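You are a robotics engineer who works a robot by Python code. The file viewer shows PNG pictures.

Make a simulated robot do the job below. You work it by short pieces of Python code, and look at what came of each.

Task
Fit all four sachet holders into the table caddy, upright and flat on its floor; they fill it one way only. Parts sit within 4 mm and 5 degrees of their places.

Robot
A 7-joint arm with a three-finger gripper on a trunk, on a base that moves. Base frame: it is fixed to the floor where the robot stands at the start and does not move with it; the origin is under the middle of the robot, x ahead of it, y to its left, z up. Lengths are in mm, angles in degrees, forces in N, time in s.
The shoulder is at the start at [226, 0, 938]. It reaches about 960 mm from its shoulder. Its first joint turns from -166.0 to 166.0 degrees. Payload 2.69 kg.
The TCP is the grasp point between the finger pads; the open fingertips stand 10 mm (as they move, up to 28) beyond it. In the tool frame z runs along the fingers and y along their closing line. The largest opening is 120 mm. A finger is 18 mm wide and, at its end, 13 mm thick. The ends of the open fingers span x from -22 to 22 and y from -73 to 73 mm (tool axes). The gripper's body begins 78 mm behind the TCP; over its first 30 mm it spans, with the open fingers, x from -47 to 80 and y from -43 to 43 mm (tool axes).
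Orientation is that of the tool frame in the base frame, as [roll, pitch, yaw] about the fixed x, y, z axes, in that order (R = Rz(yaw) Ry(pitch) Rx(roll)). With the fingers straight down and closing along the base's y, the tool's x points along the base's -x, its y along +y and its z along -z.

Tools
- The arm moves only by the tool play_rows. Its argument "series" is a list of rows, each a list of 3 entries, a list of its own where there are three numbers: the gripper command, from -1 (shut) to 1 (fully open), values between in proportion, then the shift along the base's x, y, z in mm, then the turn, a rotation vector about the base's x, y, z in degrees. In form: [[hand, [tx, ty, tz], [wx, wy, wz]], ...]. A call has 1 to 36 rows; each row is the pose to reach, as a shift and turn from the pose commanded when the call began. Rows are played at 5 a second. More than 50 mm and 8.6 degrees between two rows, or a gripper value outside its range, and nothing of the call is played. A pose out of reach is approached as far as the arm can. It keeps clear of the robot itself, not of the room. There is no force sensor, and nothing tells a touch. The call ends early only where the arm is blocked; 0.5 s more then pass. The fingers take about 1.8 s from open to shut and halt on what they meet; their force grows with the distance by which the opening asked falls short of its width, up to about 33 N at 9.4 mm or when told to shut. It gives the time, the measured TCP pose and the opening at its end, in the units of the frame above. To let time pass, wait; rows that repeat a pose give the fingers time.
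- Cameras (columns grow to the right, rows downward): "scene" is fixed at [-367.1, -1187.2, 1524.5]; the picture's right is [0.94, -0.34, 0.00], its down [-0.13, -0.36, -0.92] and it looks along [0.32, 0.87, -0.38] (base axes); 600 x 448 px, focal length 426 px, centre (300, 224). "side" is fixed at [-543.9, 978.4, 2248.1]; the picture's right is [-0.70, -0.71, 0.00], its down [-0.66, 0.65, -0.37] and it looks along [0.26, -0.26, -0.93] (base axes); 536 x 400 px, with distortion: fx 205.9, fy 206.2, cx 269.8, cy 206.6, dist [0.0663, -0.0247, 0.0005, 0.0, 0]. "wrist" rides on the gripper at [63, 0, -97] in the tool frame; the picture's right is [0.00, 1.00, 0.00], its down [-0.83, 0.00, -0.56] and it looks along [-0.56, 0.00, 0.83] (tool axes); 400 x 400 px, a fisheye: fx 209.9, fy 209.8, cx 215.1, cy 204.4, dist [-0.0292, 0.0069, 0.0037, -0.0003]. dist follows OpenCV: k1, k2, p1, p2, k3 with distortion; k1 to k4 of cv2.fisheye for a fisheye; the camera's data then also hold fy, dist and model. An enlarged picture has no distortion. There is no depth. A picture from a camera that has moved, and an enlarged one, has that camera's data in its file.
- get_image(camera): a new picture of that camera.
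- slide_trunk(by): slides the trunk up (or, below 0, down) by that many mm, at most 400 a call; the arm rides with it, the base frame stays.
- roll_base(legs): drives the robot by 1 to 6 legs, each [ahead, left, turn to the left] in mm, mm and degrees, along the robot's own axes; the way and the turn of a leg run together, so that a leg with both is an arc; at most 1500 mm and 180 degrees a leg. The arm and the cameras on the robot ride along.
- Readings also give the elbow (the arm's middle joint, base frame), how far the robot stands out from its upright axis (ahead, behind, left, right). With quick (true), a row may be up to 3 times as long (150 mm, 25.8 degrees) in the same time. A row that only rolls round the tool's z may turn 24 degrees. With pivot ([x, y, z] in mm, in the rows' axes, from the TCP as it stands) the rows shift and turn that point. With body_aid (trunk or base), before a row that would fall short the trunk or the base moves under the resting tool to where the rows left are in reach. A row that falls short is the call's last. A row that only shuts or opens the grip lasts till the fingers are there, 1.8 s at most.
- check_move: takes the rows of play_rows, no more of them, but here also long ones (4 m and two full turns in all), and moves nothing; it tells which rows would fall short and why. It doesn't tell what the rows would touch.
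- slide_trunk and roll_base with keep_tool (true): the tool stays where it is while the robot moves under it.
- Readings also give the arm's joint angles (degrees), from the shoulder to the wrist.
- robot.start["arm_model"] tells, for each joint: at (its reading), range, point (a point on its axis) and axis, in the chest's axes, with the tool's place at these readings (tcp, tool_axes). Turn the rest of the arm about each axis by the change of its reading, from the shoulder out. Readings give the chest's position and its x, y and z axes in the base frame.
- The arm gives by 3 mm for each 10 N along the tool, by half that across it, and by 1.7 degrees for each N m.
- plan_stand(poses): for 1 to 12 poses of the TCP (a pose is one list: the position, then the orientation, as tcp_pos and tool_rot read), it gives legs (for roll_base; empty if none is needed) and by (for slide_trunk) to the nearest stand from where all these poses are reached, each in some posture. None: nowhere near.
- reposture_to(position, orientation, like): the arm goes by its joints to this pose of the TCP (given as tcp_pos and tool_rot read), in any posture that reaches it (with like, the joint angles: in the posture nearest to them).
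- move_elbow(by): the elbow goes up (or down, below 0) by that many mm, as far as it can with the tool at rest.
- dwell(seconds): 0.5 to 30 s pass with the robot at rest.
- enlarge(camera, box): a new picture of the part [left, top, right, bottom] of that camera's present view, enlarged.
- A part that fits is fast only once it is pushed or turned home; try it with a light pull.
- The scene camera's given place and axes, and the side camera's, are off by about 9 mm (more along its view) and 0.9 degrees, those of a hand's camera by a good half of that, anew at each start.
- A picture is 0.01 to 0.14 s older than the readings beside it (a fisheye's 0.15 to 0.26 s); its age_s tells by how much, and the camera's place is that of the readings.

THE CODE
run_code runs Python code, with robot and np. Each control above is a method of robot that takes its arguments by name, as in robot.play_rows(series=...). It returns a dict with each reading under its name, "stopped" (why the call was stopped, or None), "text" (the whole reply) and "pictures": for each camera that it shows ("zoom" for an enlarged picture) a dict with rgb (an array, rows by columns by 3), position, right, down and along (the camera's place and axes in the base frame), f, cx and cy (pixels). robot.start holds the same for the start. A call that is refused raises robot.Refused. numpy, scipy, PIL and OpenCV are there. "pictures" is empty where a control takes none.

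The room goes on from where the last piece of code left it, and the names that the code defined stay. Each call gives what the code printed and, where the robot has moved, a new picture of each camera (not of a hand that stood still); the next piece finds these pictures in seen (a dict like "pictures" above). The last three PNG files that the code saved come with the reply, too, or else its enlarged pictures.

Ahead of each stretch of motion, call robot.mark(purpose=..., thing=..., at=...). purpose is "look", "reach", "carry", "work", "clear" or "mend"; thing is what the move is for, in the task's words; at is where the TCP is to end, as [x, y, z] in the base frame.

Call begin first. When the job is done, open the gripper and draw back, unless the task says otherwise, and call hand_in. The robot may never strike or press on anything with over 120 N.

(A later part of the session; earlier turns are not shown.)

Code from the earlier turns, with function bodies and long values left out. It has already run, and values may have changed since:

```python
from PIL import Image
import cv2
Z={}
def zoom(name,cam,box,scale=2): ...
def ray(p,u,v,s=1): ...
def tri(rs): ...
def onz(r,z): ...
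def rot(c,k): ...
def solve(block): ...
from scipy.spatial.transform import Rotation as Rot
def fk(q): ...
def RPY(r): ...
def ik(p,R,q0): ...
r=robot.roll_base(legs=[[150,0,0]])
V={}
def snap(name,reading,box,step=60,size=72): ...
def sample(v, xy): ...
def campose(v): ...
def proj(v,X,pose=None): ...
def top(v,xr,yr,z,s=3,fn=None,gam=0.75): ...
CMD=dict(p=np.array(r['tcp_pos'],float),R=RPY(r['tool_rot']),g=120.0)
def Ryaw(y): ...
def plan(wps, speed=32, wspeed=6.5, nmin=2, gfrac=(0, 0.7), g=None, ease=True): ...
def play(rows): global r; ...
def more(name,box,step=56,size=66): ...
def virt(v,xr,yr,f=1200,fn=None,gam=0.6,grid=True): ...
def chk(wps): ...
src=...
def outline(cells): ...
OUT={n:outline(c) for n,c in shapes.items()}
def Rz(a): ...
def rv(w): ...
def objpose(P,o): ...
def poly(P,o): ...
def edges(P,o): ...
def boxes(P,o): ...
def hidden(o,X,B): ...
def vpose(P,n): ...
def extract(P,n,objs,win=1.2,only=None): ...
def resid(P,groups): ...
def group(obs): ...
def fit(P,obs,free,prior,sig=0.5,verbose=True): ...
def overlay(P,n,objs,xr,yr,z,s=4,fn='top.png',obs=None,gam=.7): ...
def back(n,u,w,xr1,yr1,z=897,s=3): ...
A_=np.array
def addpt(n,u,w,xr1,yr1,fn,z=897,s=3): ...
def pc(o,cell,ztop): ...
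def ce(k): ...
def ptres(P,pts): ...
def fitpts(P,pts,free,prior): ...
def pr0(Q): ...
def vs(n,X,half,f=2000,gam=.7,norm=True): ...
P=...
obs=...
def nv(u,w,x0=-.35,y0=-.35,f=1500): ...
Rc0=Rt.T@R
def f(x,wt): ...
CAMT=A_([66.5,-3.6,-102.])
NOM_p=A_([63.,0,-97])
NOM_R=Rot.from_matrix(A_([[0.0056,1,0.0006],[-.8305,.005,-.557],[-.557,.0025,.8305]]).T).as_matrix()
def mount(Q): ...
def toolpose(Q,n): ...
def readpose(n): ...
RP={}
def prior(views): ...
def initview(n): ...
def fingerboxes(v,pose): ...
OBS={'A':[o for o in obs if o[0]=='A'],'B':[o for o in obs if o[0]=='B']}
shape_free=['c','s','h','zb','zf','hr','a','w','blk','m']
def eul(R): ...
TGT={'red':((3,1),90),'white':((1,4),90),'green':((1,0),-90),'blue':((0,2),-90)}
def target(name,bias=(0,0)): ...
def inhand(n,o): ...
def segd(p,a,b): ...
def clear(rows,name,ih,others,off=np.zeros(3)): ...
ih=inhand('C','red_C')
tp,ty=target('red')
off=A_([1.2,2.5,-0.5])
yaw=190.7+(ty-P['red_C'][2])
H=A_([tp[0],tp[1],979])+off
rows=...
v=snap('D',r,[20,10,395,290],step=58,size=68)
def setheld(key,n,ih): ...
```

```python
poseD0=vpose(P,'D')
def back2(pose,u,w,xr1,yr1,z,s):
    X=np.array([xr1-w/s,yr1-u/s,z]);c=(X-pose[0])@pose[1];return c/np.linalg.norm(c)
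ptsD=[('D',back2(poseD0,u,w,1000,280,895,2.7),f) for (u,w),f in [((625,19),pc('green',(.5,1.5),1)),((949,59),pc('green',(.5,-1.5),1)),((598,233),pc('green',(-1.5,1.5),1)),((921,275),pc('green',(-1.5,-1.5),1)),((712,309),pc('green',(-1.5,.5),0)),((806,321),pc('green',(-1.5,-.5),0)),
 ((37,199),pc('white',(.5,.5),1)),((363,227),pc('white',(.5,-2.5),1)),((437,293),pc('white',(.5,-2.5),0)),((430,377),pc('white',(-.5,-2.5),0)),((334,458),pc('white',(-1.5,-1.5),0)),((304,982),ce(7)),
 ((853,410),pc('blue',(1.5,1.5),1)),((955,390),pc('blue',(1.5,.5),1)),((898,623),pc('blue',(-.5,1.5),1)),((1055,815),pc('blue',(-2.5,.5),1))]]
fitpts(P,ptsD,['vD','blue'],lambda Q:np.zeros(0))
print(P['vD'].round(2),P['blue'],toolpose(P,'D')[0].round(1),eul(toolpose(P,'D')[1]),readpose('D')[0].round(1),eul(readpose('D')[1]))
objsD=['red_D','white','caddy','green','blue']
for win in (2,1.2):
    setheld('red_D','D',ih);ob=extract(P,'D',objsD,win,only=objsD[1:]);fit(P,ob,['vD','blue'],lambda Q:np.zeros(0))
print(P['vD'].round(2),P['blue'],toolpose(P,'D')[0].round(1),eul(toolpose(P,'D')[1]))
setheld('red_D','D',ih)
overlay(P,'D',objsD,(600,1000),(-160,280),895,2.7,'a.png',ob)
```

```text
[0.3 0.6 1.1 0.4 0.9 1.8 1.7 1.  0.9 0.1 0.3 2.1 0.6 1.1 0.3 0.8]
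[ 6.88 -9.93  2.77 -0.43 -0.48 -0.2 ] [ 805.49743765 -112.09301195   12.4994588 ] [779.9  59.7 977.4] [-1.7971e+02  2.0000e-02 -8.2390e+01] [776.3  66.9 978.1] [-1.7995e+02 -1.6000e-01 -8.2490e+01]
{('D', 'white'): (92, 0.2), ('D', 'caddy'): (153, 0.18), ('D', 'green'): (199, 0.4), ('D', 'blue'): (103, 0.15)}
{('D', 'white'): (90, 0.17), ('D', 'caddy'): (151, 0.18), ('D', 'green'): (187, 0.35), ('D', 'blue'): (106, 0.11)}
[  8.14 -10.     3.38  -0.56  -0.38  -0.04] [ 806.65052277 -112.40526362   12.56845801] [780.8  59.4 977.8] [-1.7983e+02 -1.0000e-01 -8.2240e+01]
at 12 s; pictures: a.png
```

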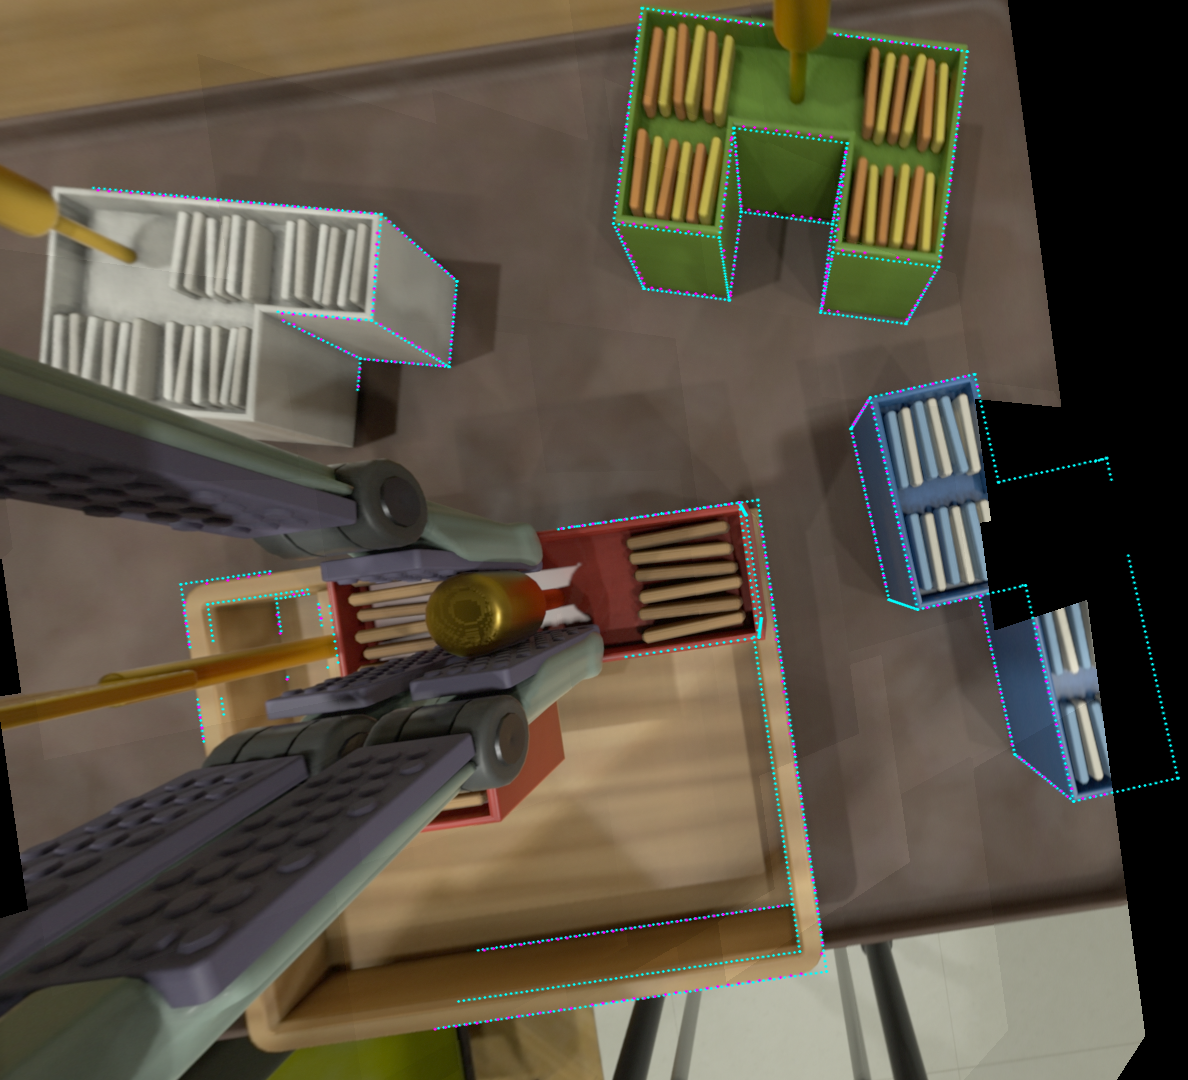

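```python
zoom('sb2','scene',[455,195,555,270]);zoom('ta2','side',[196,68,268,122])
Image.fromarray(np.hstack([((Z['sb']['rgb'].astype(int)+Z['sb2']['rgb'])//2).astype(np.uint8),np.clip(128+2*(Z['sb']['rgb'].astype(int)-Z['sb2']['rgb']),0,255).astype(np.uint8)])).save('a.png')
Pq,Rr,_=fk(np.array(r['joint angles']));print(Pq+r['chest position'],eul(Rr),r['text'])
```

```text
sb2 {'position': array([ -367.1, -1187.2,  1524.5]), 'right': array([ 0.9401, -0.3409,  0.    ]), 'down': array([-0.1305, -0.36  , -0.9238]), 'along': array([ 0.315 ,  0.8684, -0.3829]), 'f': 2543.0, 'cx': -924.5, 'cy': 173.2, 'age_s': 0.042} (448, 600, 3)
ta2 {'position': array([-543.9,  978.4, 2248.1]), 'right': array([-0.7047, -0.7095,  0.    ]), 'down': array([-0.6589,  0.6544, -0.371 ]), 'along': array([ 0.2633, -0.2614, -0.9286]), 'f': 1557.0, 'cx': 549.2, 'cy': 1023.6, 'age_s': 0.023} (396, 536, 3)
[775.4095687   67.62160194 977.1112084 ] [-1.7996e+02 -1.4000e-01 -8.2350e+01] time_s: 12.2
tcp_pos: [775.9, 66.8, 977.7]
tool_rot: [-179.9, -0.2, -82.5]
finger_gap: 17.2
joint angles: [-73.1, 112.2, 72.6, 114.8, -117.5, -95.2, -144.1]
elbow: [506.6, 306.8, 1163.4]
joints allow a turn about the tool's z of: [320.0, -20.0]
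trunk travel left (down, up): [-594.0, 19.0]
robot x, y, heading: [152.9, 1.0, -0.0]
stands out: [674.0, 306.0, 381.0, 306.0]
chest position: [278.5, -0.1, 1017.1]
chest axes: [[1.0, -0.0013, 0.0], [0.0013, 1.0, 0.0], [0.0, 0.0, 1.0]]
at 12 s; pictures: sb2.png, ta2.png, a.png
```

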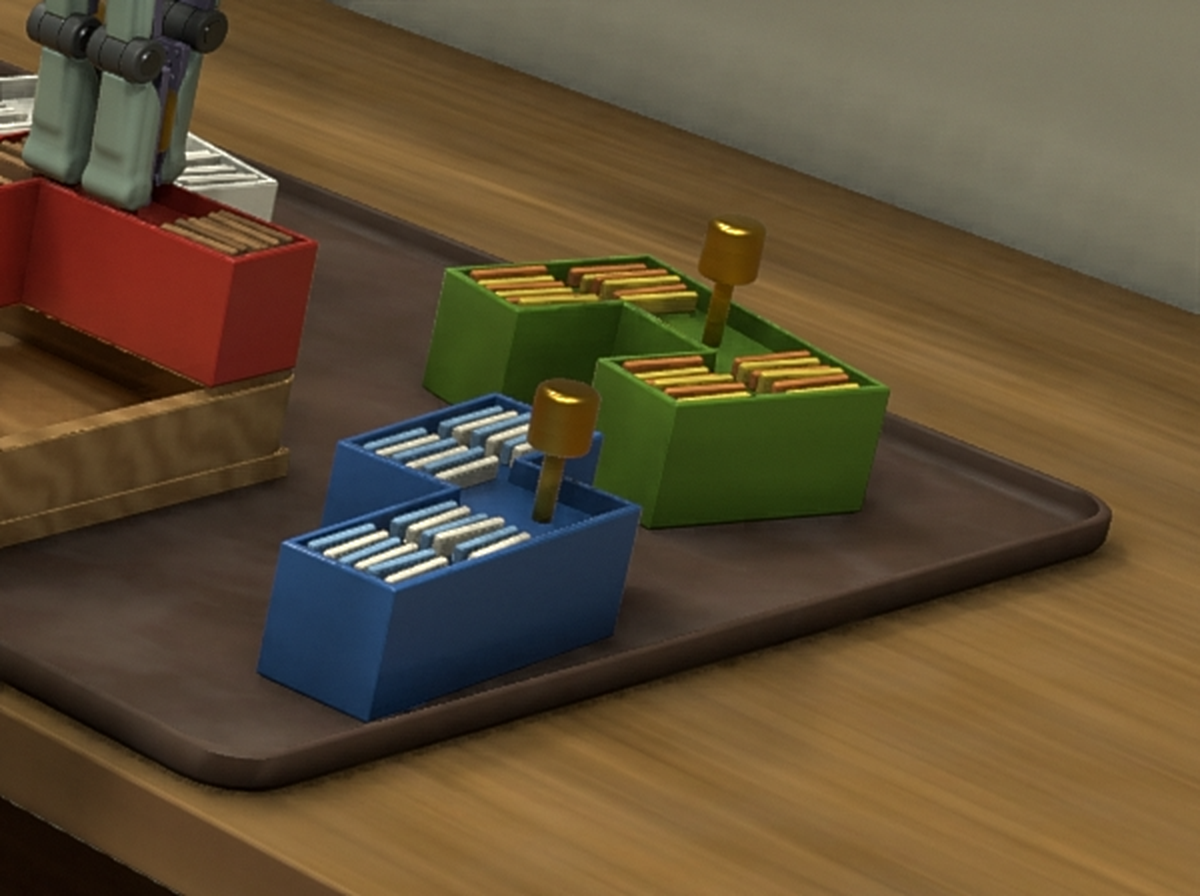

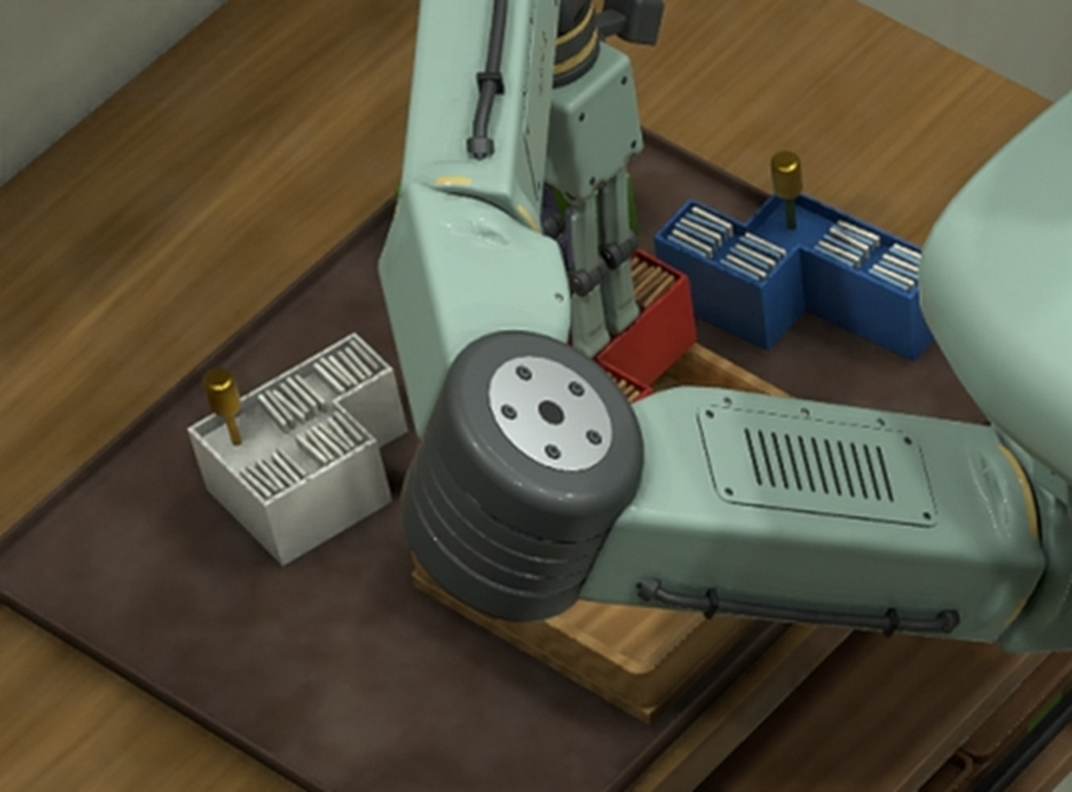

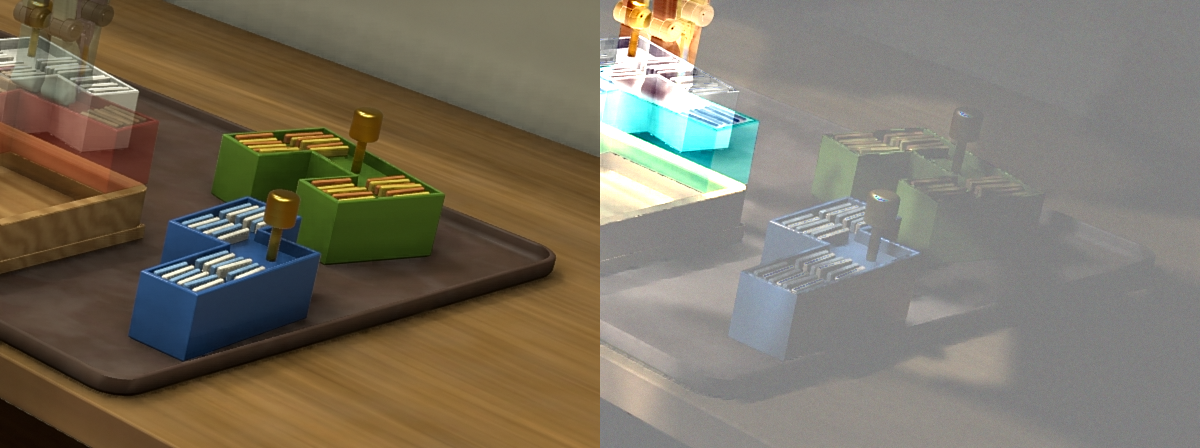

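```python
def fixedview(name,ps):
    for p in ps: p['f32']=p['rgb'].astype(np.float32)
    R=np.c_[ps[0]['right'],ps[0]['down'],ps[0]['along']];U,_,Wt=np.linalg.svd(R)
    V[name]=dict(tiles=ps,pos=ps[0]['position'].copy(),R=U@Wt,gap=None,fixed=True)
fixedview('S',[Z['sa'],Z['sb']]);fixedview('T',[Z['ta']])
_fb=fingerboxes
def fingerboxes(v,pose): return [] if v.get('fixed') else _fb(v,pose)
s2=src[src.index('def extract'):src.index('def resid')]
s2=s2.replace("gr=np.linalg.norm(gaussian_filter1d(pr,1.5,axis=1,order=1),axis=2)/st","fx=v.get('fixed');gr=np.linalg.norm(gaussian_filter1d(pr,5 if fx else 1.5,axis=1,order=1),axis=2)/st*(2 if fx else 1)").replace("off=np.arange(-win-1,win+1.001,st)","off=np.arange(-win-1.5,win+1.501,st)")
exec(s2)
def nz(name,u,w,s=2):
    p=Z[name];u=(u+.5)/s-.5;w=(w+.5)/s-.5;d=A_([(u-p['cx'])/p['f'],(w-p['cy'])/p['f'],1]);return d/np.linalg.norm(d)
ptsS=[('S',nz(n,u,w),f) for n,u,w,f in [('sb',888,388,pc('green',(.5,-1.5),1)),('sb',676,402,pc('green',(-1.5,-1.5),1)),('sb',447,269,pc('green',(-1.5,1.5),1)),('sb',648,256,pc('green',(.5,1.5),1)),('sb',393,589,pc('blue',(-2.5,-.5),1)),('sb',282,543,pc('blue',(-2.5,.5),1)),('sb',366,719,pc('blue',(-2.5,-.5),0)),('sb',640,508,pc('blue',(.5,-.5),1)),('sa',993,420,pc('white',(.5,-2.5),1)),('sa',797,310,pc('white',(.5,.5),1)),('sa',884,543,pc('white',(-.5,-2.5),0)),('sa',503,322,pc('red',(1.5,-.5),1)),('sa',270,371,pc('red',(-1.5,-.5),1)),('sa',196,341,pc('red',(-1.5,.5),1)),('sa',606,572,ce(16))]]
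ptsT=[('T',nz('ta',u,w),f) for u,w,f in [(556,104,pc('green',(.5,-1.5),1)),(630,174,pc('green',(-1.5,-1.5),1)),(468,259,pc('green',(-1.5,1.5),1)),(396,190,pc('green',(.5,1.5),1)),(946,259,pc('blue',(-2.5,-.5),1)),(913,297,pc('blue',(-2.5,.5),1)),(654,238,pc('blue',(1.5,1.5),1)),(264,503,pc('white',(-1.5,.5),1)),(189,429,pc('white',(.5,.5),1)),(356,334,pc('white',(.5,-2.5),1)),(248,667,pc('red',(.5,1.5),1)),(285,555,pc('red',(1.5,-.5),1)),(263,725,pc('red',(.5,1.5),0))]]
P['vS']=np.zeros(6);P['vT']=np.zeros(6)
def prF(Q): return np.r_[Q['vS']/A_([9,9,9,.7,.7,.7]),Q['vT']/A_([9,9,9,.7,.7,.7])]
fitpts(P,ptsS+ptsT,['vS','vT'],prF);print(P['vS'].round(2),P['vT'].round(2))
def prior(views,sp=2.0):
    for n in views: RP[n]=readpose(n)
    def pr(Q):
        out=[(Q['m']-A_([66.,-3.6,-101,0,0,0]))/A_([1.5,1,2,.6,.6,.6]),prF(Q)] 
        for n in views:
            p,R=toolpose(Q,n);out+=[(p-RP[n][0])/sp,np.degrees(Rot.from_matrix(R@RP[n][1].T).as_rotvec())/0.15]
        return np.concatenate(out)
    return pr
VO={'A':['red','white','caddy','blue'],'B':['red','white','caddy','green','blue'],'C':['red_C','white','caddy','green'],'D':objsD,'S':['red','white','caddy','green','blue'],'T':['red','white','caddy','green','blue']}
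for win in (2.5,1.5,1.0):
    for n in VO: OBS[n]=extract(P,n,VO[n],win if n in 'DST' else min(win,1.5),only=[o for o in VO[n] if o!='red_D'])
    fit(P,sum(OBS.values(),[]),shape_free+['red','red_C','white','green','blue','caddy']+['v'+n for n in VO],prior('ABCD'),verbose=win==1)
print({k:P[k].round(2).tolist() for k in P})
for n in 'ABCD': print(n,toolpose(P,n)[0].round(1),eul(toolpose(P,n)[1]),RP[n][0].round(1),eul(RP[n][1]))
def ovl(P,n,objs,center,half,px=1100,fn='a.png',obs=None,gam=.7,draw=True):
    v=V[n];pose=vpose(P,n);o=pose[0];d=A_(center,float)-o;D=np.linalg.norm(d);d/=D
    e1=pose[1][:,0]-d*(pose[1][:,0]@d);e1/=np.linalg.norm(e1);e2=np.cross(d,e1);hx,hy=half if not np.isscalar(half) else (half,half);s=px/(2*hx)
    a=np.arange(px)/s-hx;b=np.arange(int(2*hy*s))/s-hy
    G=A_(center,float)+a[None,:,None]*e1+b[:,None,None]*e2;im,_=sample(v,proj(v,G,pose));im=np.ascontiguousarray((255*(im/255)**gam).astype(np.uint8))
    def pxl(Y):
        q=Y-o;k=D/(q@d);return np.stack([((q@e1)*k+hx)*s,((q@e2)*k+hy)*s],-1)
    B=fingerboxes(v,pose)
    for ob in objs: B+=boxes(P,ob)
    for ob in objs if draw else []:
        for a,b in edges(P,ob):
            L=np.linalg.norm(b-a);X=a+np.linspace(0,1,int(L/2.5)+1)[:,None]*(b-a);X=X[~hidden(o,X,B)];X=X[(X-o)@d>10]
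            for p in pxl(X): cv2.circle(im,(int(round(p[0]*16)),int(round(p[1]*16))),13,(0,255,255),-1,cv2.LINE_AA,4)
    for ob in obs or []:
        if ob[0]==n:
            p=pxl(o+pose[1]@ob[3]*100);cv2.circle(im,(int(round(p[0]*16)),int(round(p[1]*16))),14,(255,0,255),-1,cv2.LINE_AA,4)
    if fn: Image.fromarray(im).save(fn)
    return im
ovl(P,'S',VO['S'],[730,110,880],(150,90),1300,'a.png',OBS['S'])
setheld('red_D','D',inhand('C','red_C'))
overlay(P,'D',objsD,(600,840),(-20,240),890,4.4,'b.png',OBS['D'])
```

```text
[0.1 1.5 1.3 0.9 0.7 0.7 1.1 1.2 1.  1.  1.7 1.4 0.6 0.7 2.4 1.4 1.4 1.9
 0.9 0.7 1.2 0.9 0.9 1.  1.1 0.7 2.1 2.2]
[  9.86 -14.02  -3.53  -0.33  -0.91   0.66] [  8.47   3.55 -10.18   0.05   0.14  -0.51]
{('A', 'red'): (171, 0.06), ('A', 'white'): (147, 0.11), ('A', 'caddy'): (191, 0.09), ('A', 'blue'): (167, 0.32), ('B', 'red'): (84, 0.11), ('B', 'white'): (84, 0.15), ('B', 'caddy'): (274, 0.07), ('B', 'green'): (141, 0.29), ('B', 'blue'): (51, 0.26), ('C', 'red_C'): (48, 0.14), ('C', 'white'): (67, 0.2), ('C', 'caddy'): (154, 0.17), ('C', 'green'): (130, 0.22), ('D', 'white'): (95, 0.07), ('D', 'caddy'): (131, 0.16), ('D', 'green'): (198, 0.11), ('D', 'blue'): (105, 0.1), ('S', 'red'): (102, 0.31), ('S', 'white'): (129, 0.28), ('S', 'caddy'): (279, 0.14), ('S', 'green'): (156, 0.36), ('S', 'blue'): (163, 0.3), ('T', 'red'): (136, 0.19), ('T', 'white'): (135, 0.13), ('T', 'caddy'): (182, 0.09), ('T', 'green'): (176, 0.21), ('T', 'blue'): (187, 0.21)}
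{'c': [40.0], 's': [0.61], 'h': [43.19], 'zb': [856.15], 'zf': [867.02], 'hr': [25.72], 'w': [9.01], 'a': [80.74, 100.82], 'blk': [60.05, 39.97, 19.1, 25.39], 'red': [749.84, 286.1, 11.03], 'white': [904.15, 238.2, -5.08], 'green': [962.46, -13.6, -7.37], 'blue': [802.29, -110.08, 12.37], 'caddy': [706.5, 97.82, 8.34], 'vA': [-6.08, -1.47, 4.71, -0.16, 0.58, -0.22], 'vB': [-5.03, -1.79, 4.4, -0.3, 0.62, -0.45], 'vC': [-5.36, -2.11, 5.54, -0.25, 0.84, -0.09], 'm': [68.63, -3.14, -101.43, 0.12, 0.64, 0.24], 'red_C': [749.39, 288.01, 11.63], 'vD': [5.09, -8.18, 3.83, -0.47, -0.09, -0.26], 'red_D': [781.59, 59.89, 98.41, 894.72, 0.2, -0.31], 'vS': [5.53, -5.29, 0.11, -0.45, -0.84, 0.51], 'vT': [11.94, 3.77, -8.46, 0.09, 0.28, -0.59]}
A [ 637.8  342.5 1079.4] [-1.7998e+02 -2.0000e-02  1.7988e+02] [ 638.7  342.2 1079.4] [ 1.7999e+02 -8.0000e-02  1.7988e+02]
B [755.5 286.2 984.6] [-1.7994e+02 -1.1000e-01 -1.6963e+02] [756.6 285.2 984.9] [ 1.7995e+02 -9.0000e-02 -1.6946e+02]
C [752.1 288.1 938.9] [ 179.87   -0.36 -169.35] [752.6 286.6 938.1] [ 1.7985e+02 -1.1000e-01 -1.6950e+02]
D [777.8  64.2 978. ] [ 1.7992e+02  4.0000e-02 -8.2510e+01] [776.3  66.9 978.1] [-1.7995e+02 -1.6000e-01 -8.2490e+01]
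at 12 s; pictures: a.png, b.png
```

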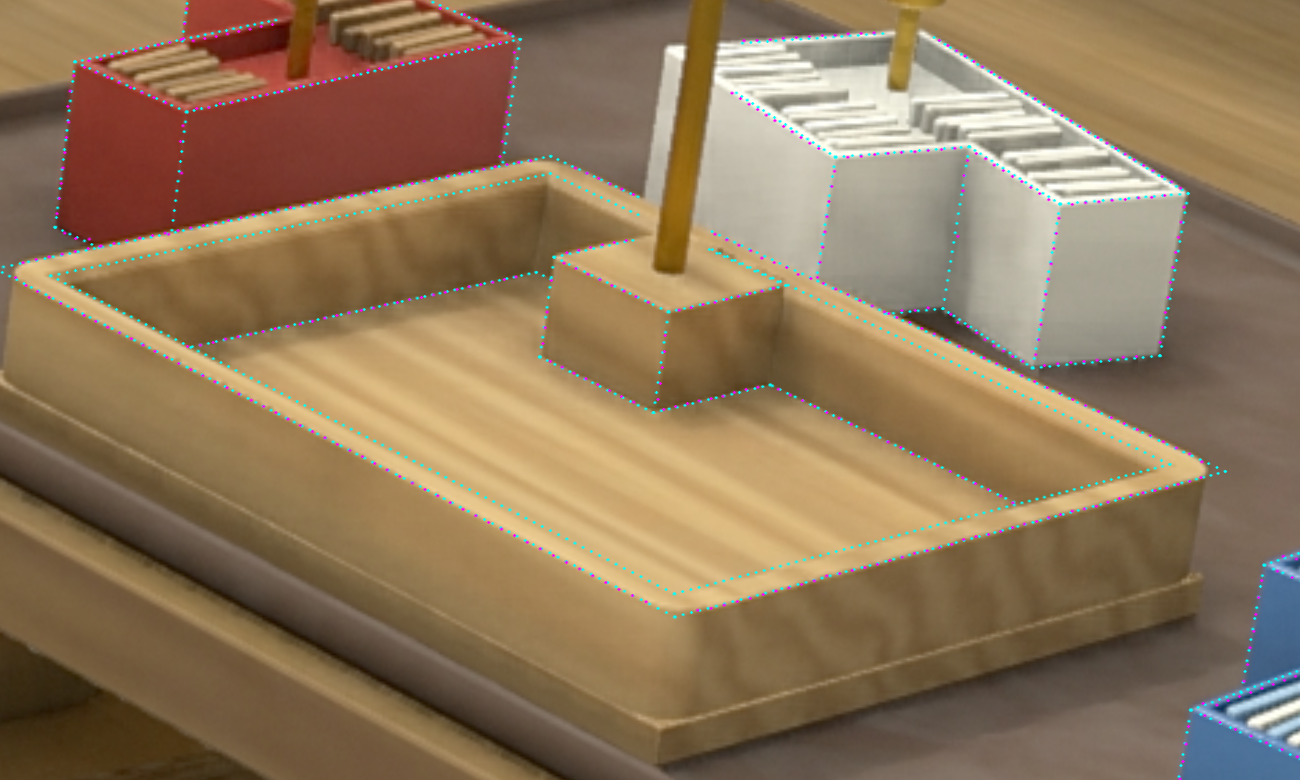

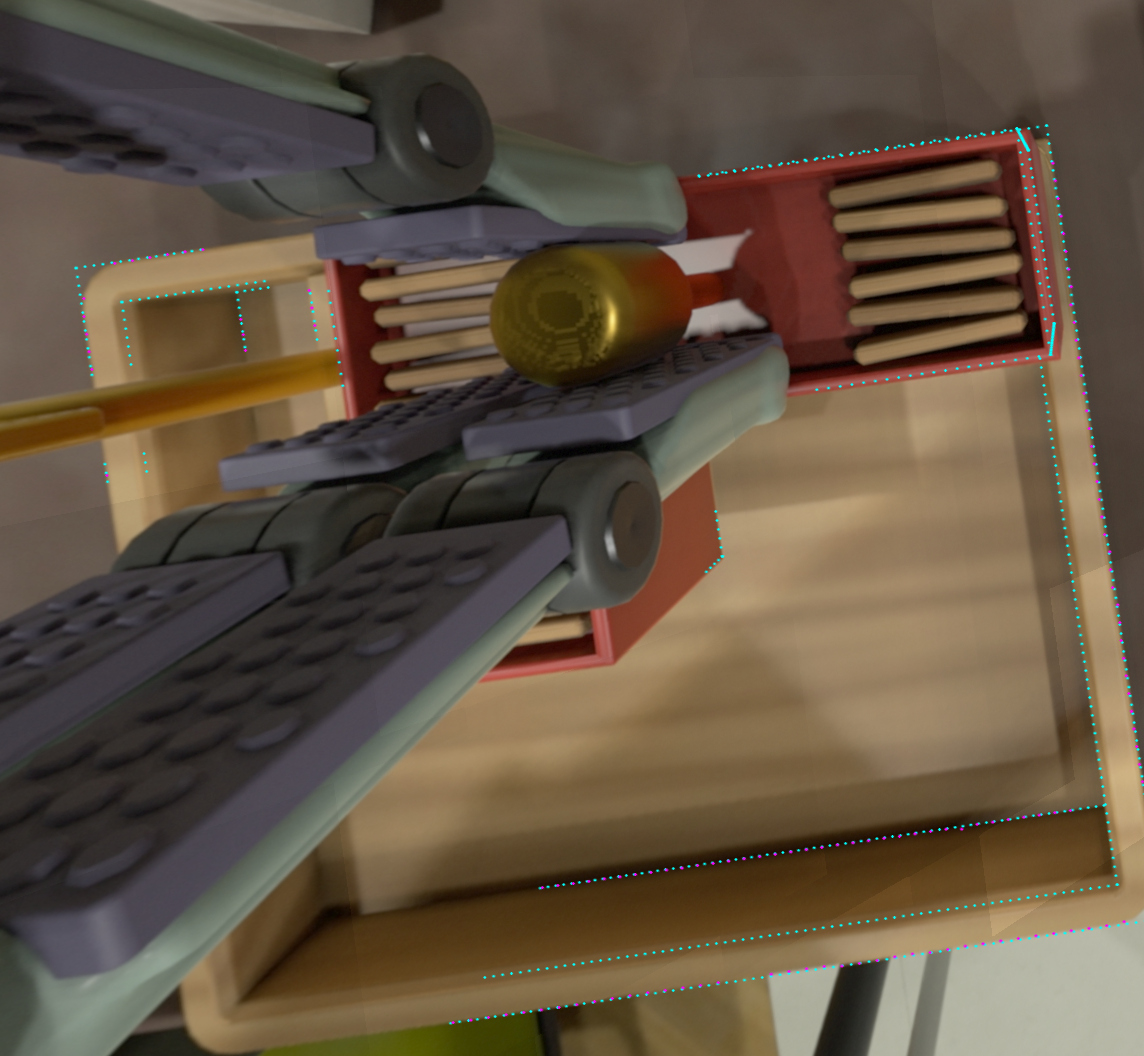

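```python
def sample(v,xy):
    sh=xy.shape[:-1]; xy=xy.reshape(-1,2); n=len(xy)
    W=2048; pad=(-n)%W; xy=np.vstack([xy,np.zeros((pad,2))]).reshape(-1,W,2)
    out=np.zeros(xy.shape[:2]+(3,),np.float32); best=np.zeros(xy.shape[:2])
    for p in v['tiles']:
        u=xy[...,0]*p['f']+p['cx']-.5; w=xy[...,1]*p['f']+p['cy']-.5; H,Wd=p['rgb'].shape[:2]
        m=np.minimum(np.minimum(u,Wd-1-u),np.minimum(w,H-1-w))
        sc=np.where(m>1,p['f']*np.clip(m/12,0.01,1)+m*0.01,0)
        k=sc>best
        if k.any():
            im=cv2.remap(p['f32'],u.astype(np.float32),w.astype(np.float32),cv2.INTER_LINEAR)
            out[k]=im[k];best[k]=sc[k]
    return out.reshape(-1,3)[:n].reshape(sh+(3,)),best.reshape(-1)[:n].reshape(sh)
def pc(o,cell,ztop):
    a=OUT[o.split('_')[0]][0];k=int(np.argmin(np.linalg.norm(a-np.array(cell),axis=1)));n=len(a)
    return lambda P:edges(P,o)[k+(0 if ztop else n)][0]
pp=[('D',nv(u,w,-.6,-.7,900),pc('red_D',c,t)) for u,w,c,t in [(420,87,(-1.5,-.5),1),(713,86,(-1.5,.5),1),(677,75,(-1.5,.5),0),(890,604,(.5,1.5),1),(827,503,(.5,1.5),0)]]
fitpts(P,pp,['red_D'],lambda Q:np.r_[(Q['red_D'][3]-895)/1,Q['red_D'][4:]/.5]);print(P['red_D'])
pp=[('C',nv(u,w,-.45,-.65,1100),pc('red_C',c,t)) for u,w,c,t in [(348,53,(-1.5,-.5),1),(708,50,(-1.5,.5),1),(668,39,(-1.5,.5),0),(924,684,(.5,1.5),1),(848,560,(.5,1.5),0)]]
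fitpts(P,pp,['red_C'],lambda Q:np.zeros(0));print(P['red_C'])
def scene_now(name):
    ps=[robot.enlarge(camera='scene',box=b)['pictures']['zoom'] for b in ([400,180,500,255],[455,195,555,270])]
    fixedview(name,ps)
scene_now('S2')
_vp=vpose
def vpose(P,n):
    q=P['vS' if n[0]=='S' else 'vT' if n[0]=='T' else 'v'+n];return V[n]['pos']+q[:3],rv(q[3:])@V[n]['R']
VO['S2']=['red_D','caddy']
for win in (1.2,0.8):
    for n in VO: OBS[n]=extract(P,n,VO[n],win*(1.4 if n[0] in 'ST' else 1),only=['red_D'] if n=='S2' else None)
    fit(P,sum(OBS.values(),[]),shape_free+['red','red_C','red_D','white','green','blue','caddy']+['v'+n for n in 'ABCDST'],prior('ABCD'),verbose=win<1)
print({k:P[k].round(2).tolist() for k in P})
for n in 'ABCD': print(n,toolpose(P,n)[0].round(1),eul(toolpose(P,n)[1]),RP[n][0].round(1),eul(RP[n][1]))
for n in 'CD': a,b=inhand(n,'red_'+n);print(a.round(2),eul(b))
def rel(o):
    t,R=objpose(P,'caddy');a,Ro=objpose(P,o);(i,j),k=TGT[o.split('_')[0]];c=P['c'][0]
    q=R.T@(a-t)-A_([(i-1.5)*c,(j-2)*c,0]);e=eul(R.T@Ro@Rz(-k));print(o,'off its place (caddy axes)',q.round(2),'tilt,tilt,yaw',e);return q,e
rel('red_D')
ovl(P,'S2',['red_D','caddy'],[750,70,900],(110,65),1300,'a.png',OBS['S2'])
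ovl(P,'D',objsD,[760,50,900],(90,90),1100,'b.png',OBS['D']);
```

```text
[0.2 0.1 0.3 0.3 0.3]
[7.77594338e+02 6.01741238e+01 9.75806547e+01 8.96773281e+02
 7.67186713e-02 5.50939903e-01]
[1.3 0.6 1.  1.  0.9]
[748.09156008 288.50024406  10.79575129]
{('A', 'red'): (170, 0.07), ('A', 'white'): (148, 0.11), ('A', 'caddy'): (191, 0.09), ('A', 'blue'): (165, 0.29), ('B', 'red'): (84, 0.12), ('B', 'white'): (84, 0.1), ('B', 'caddy'): (275, 0.07), ('B', 'green'): (136, 0.25), ('B', 'blue'): (50, 0.23), ('C', 'red_C'): (50, 0.25), ('C', 'white'): (67, 0.21), ('C', 'caddy'): (148, 0.15), ('C', 'green'): (128, 0.22), ('D', 'red_D'): (50, 0.15), ('D', 'white'): (93, 0.11), ('D', 'caddy'): (148, 0.14), ('D', 'green'): (198, 0.09), ('D', 'blue'): (105, 0.09), ('S', 'red'): (106, 0.3), ('S', 'white'): (129, 0.34), ('S', 'caddy'): (279, 0.13), ('S', 'green'): (160, 0.41), ('S', 'blue'): (163, 0.21), ('T', 'red'): (136, 0.19), ('T', 'white'): (135, 0.13), ('T', 'caddy'): (187, 0.09), ('T', 'green'): (176, 0.22), ('T', 'blue'): (188, 0.21), ('S2', 'red_D'): (122, 0.31)}
{'c': [40.0], 's': [0.6], 'h': [43.24], 'zb': [856.18], 'zf': [867.01], 'hr': [25.73], 'w': [9.03], 'a': [80.76, 100.86], 'blk': [60.07, 39.98, 19.1, 25.39], 'red': [749.81, 286.15, 11.02], 'white': [904.05, 238.24, -5.08], 'green': [962.38, -13.54, -7.38], 'blue': [802.14, -109.98, 12.37], 'caddy': [706.44, 97.85, 8.33], 'vA': [-6.02, -1.4, 4.84, -0.16, 0.62, -0.26], 'vB': [-4.9, -1.74, 4.4, -0.31, 0.67, -0.49], 'vC': [-5.3, -2.09, 5.49, -0.27, 0.87, -0.14], 'm': [68.58, -3.1, -101.44, 0.13, 0.67, 0.27], 'red_C': [747.67, 287.8, 10.41], 'vD': [4.94, -8.17, 3.78, -0.48, -0.13, -0.27], 'red_D': [777.86, 59.88, 97.44, 895.98, -0.41, 0.25], 'vS': [5.78, -5.47, -0.46, -0.41, -0.83, 0.51], 'vT': [12.13, 3.33, -7.84, 0.11, 0.28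, -0.58]}
A [ 637.8  342.5 1079.5] [-1.7999e+02 -2.0000e-02  1.7988e+02] [ 638.7  342.2 1079.4] [ 1.7999e+02 -8.0000e-02  1.7988e+02]
B [755.6 286.2 984.6] [-1.7995e+02 -1.3000e-01 -1.6964e+02] [756.6 285.2 984.9] [ 1.7995e+02 -9.0000e-02 -1.6946e+02]
C [752.2 288.  938.8] [ 179.87   -0.35 -169.36] [752.6 286.6 938.1] [ 1.7985e+02 -1.1000e-01 -1.6950e+02]
D [777.7  64.2 978. ] [ 1.7994e+02  6.0000e-02 -8.2480e+01] [776.3  66.9 978.1] [-1.7995e+02 -1.6000e-01 -8.2490e+01]
[ 3.96  0.41 82.68] [ 179.87    0.35 -179.77]
[ 4.4   0.3  82.03] [-179.76   -0.43 -179.92]
red_D off its place (caddy axes) [ 5.15 -7.92 28.97] tilt,tilt,yaw [-0.37  0.3  -0.9 ]
at 12 s; pictures: a.png, b.png
```

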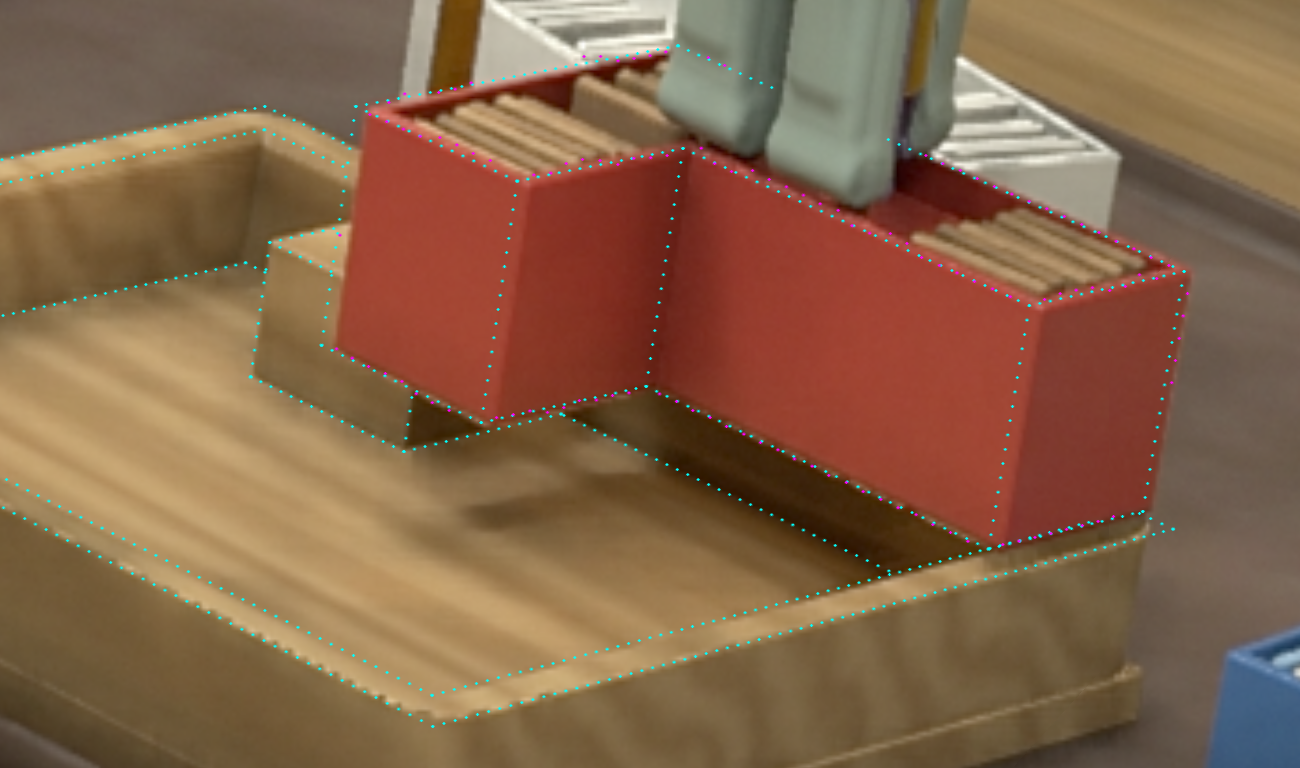

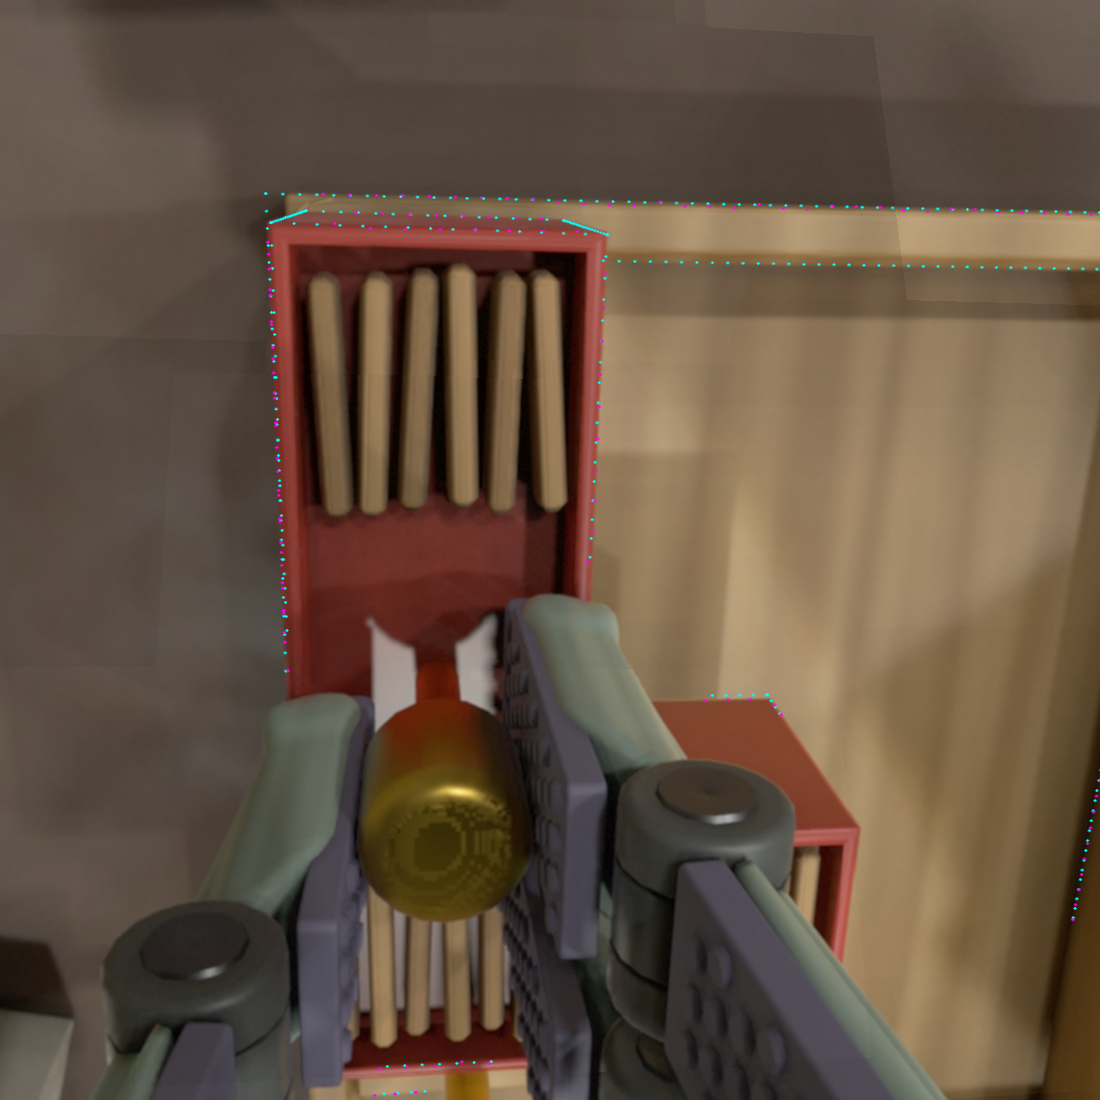

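```python
E=edges(P,'red_D');n=len(OUT['red'][0]);print(OUT['red'][0])
ims=[]
for k in (0,2,3):
    c=(E[k][0]+E[k+n][0])/2
    ims.append(np.vstack([ovl(P,'S2',['red_D'],c,(35,35),450,None,draw=dr) for dr in (0,1)]))
Image.fromarray(np.hstack(ims)).save('a.png')
ims=[]
for o,k in (('green',0),('blue',0),('white',2)):
    E=edges(P,o);n=len(OUT[o][0]);c=(E[k][0]+E[k+n][0])/2
    ims.append(np.vstack([ovl(P,'S',VO['S'],c,(45,45),450,None,draw=dr) for dr in (0,1)]))
Image.fromarray(np.hstack(ims)).save('b.png')
```

```text
[[-1.5 -0.5]
 [ 1.5 -0.5]
 [ 1.5  1.5]
 [ 0.5  1.5]
 [ 0.5  0.5]
 [-1.5  0.5]]
at 12 s; pictures: a.png, b.png
```

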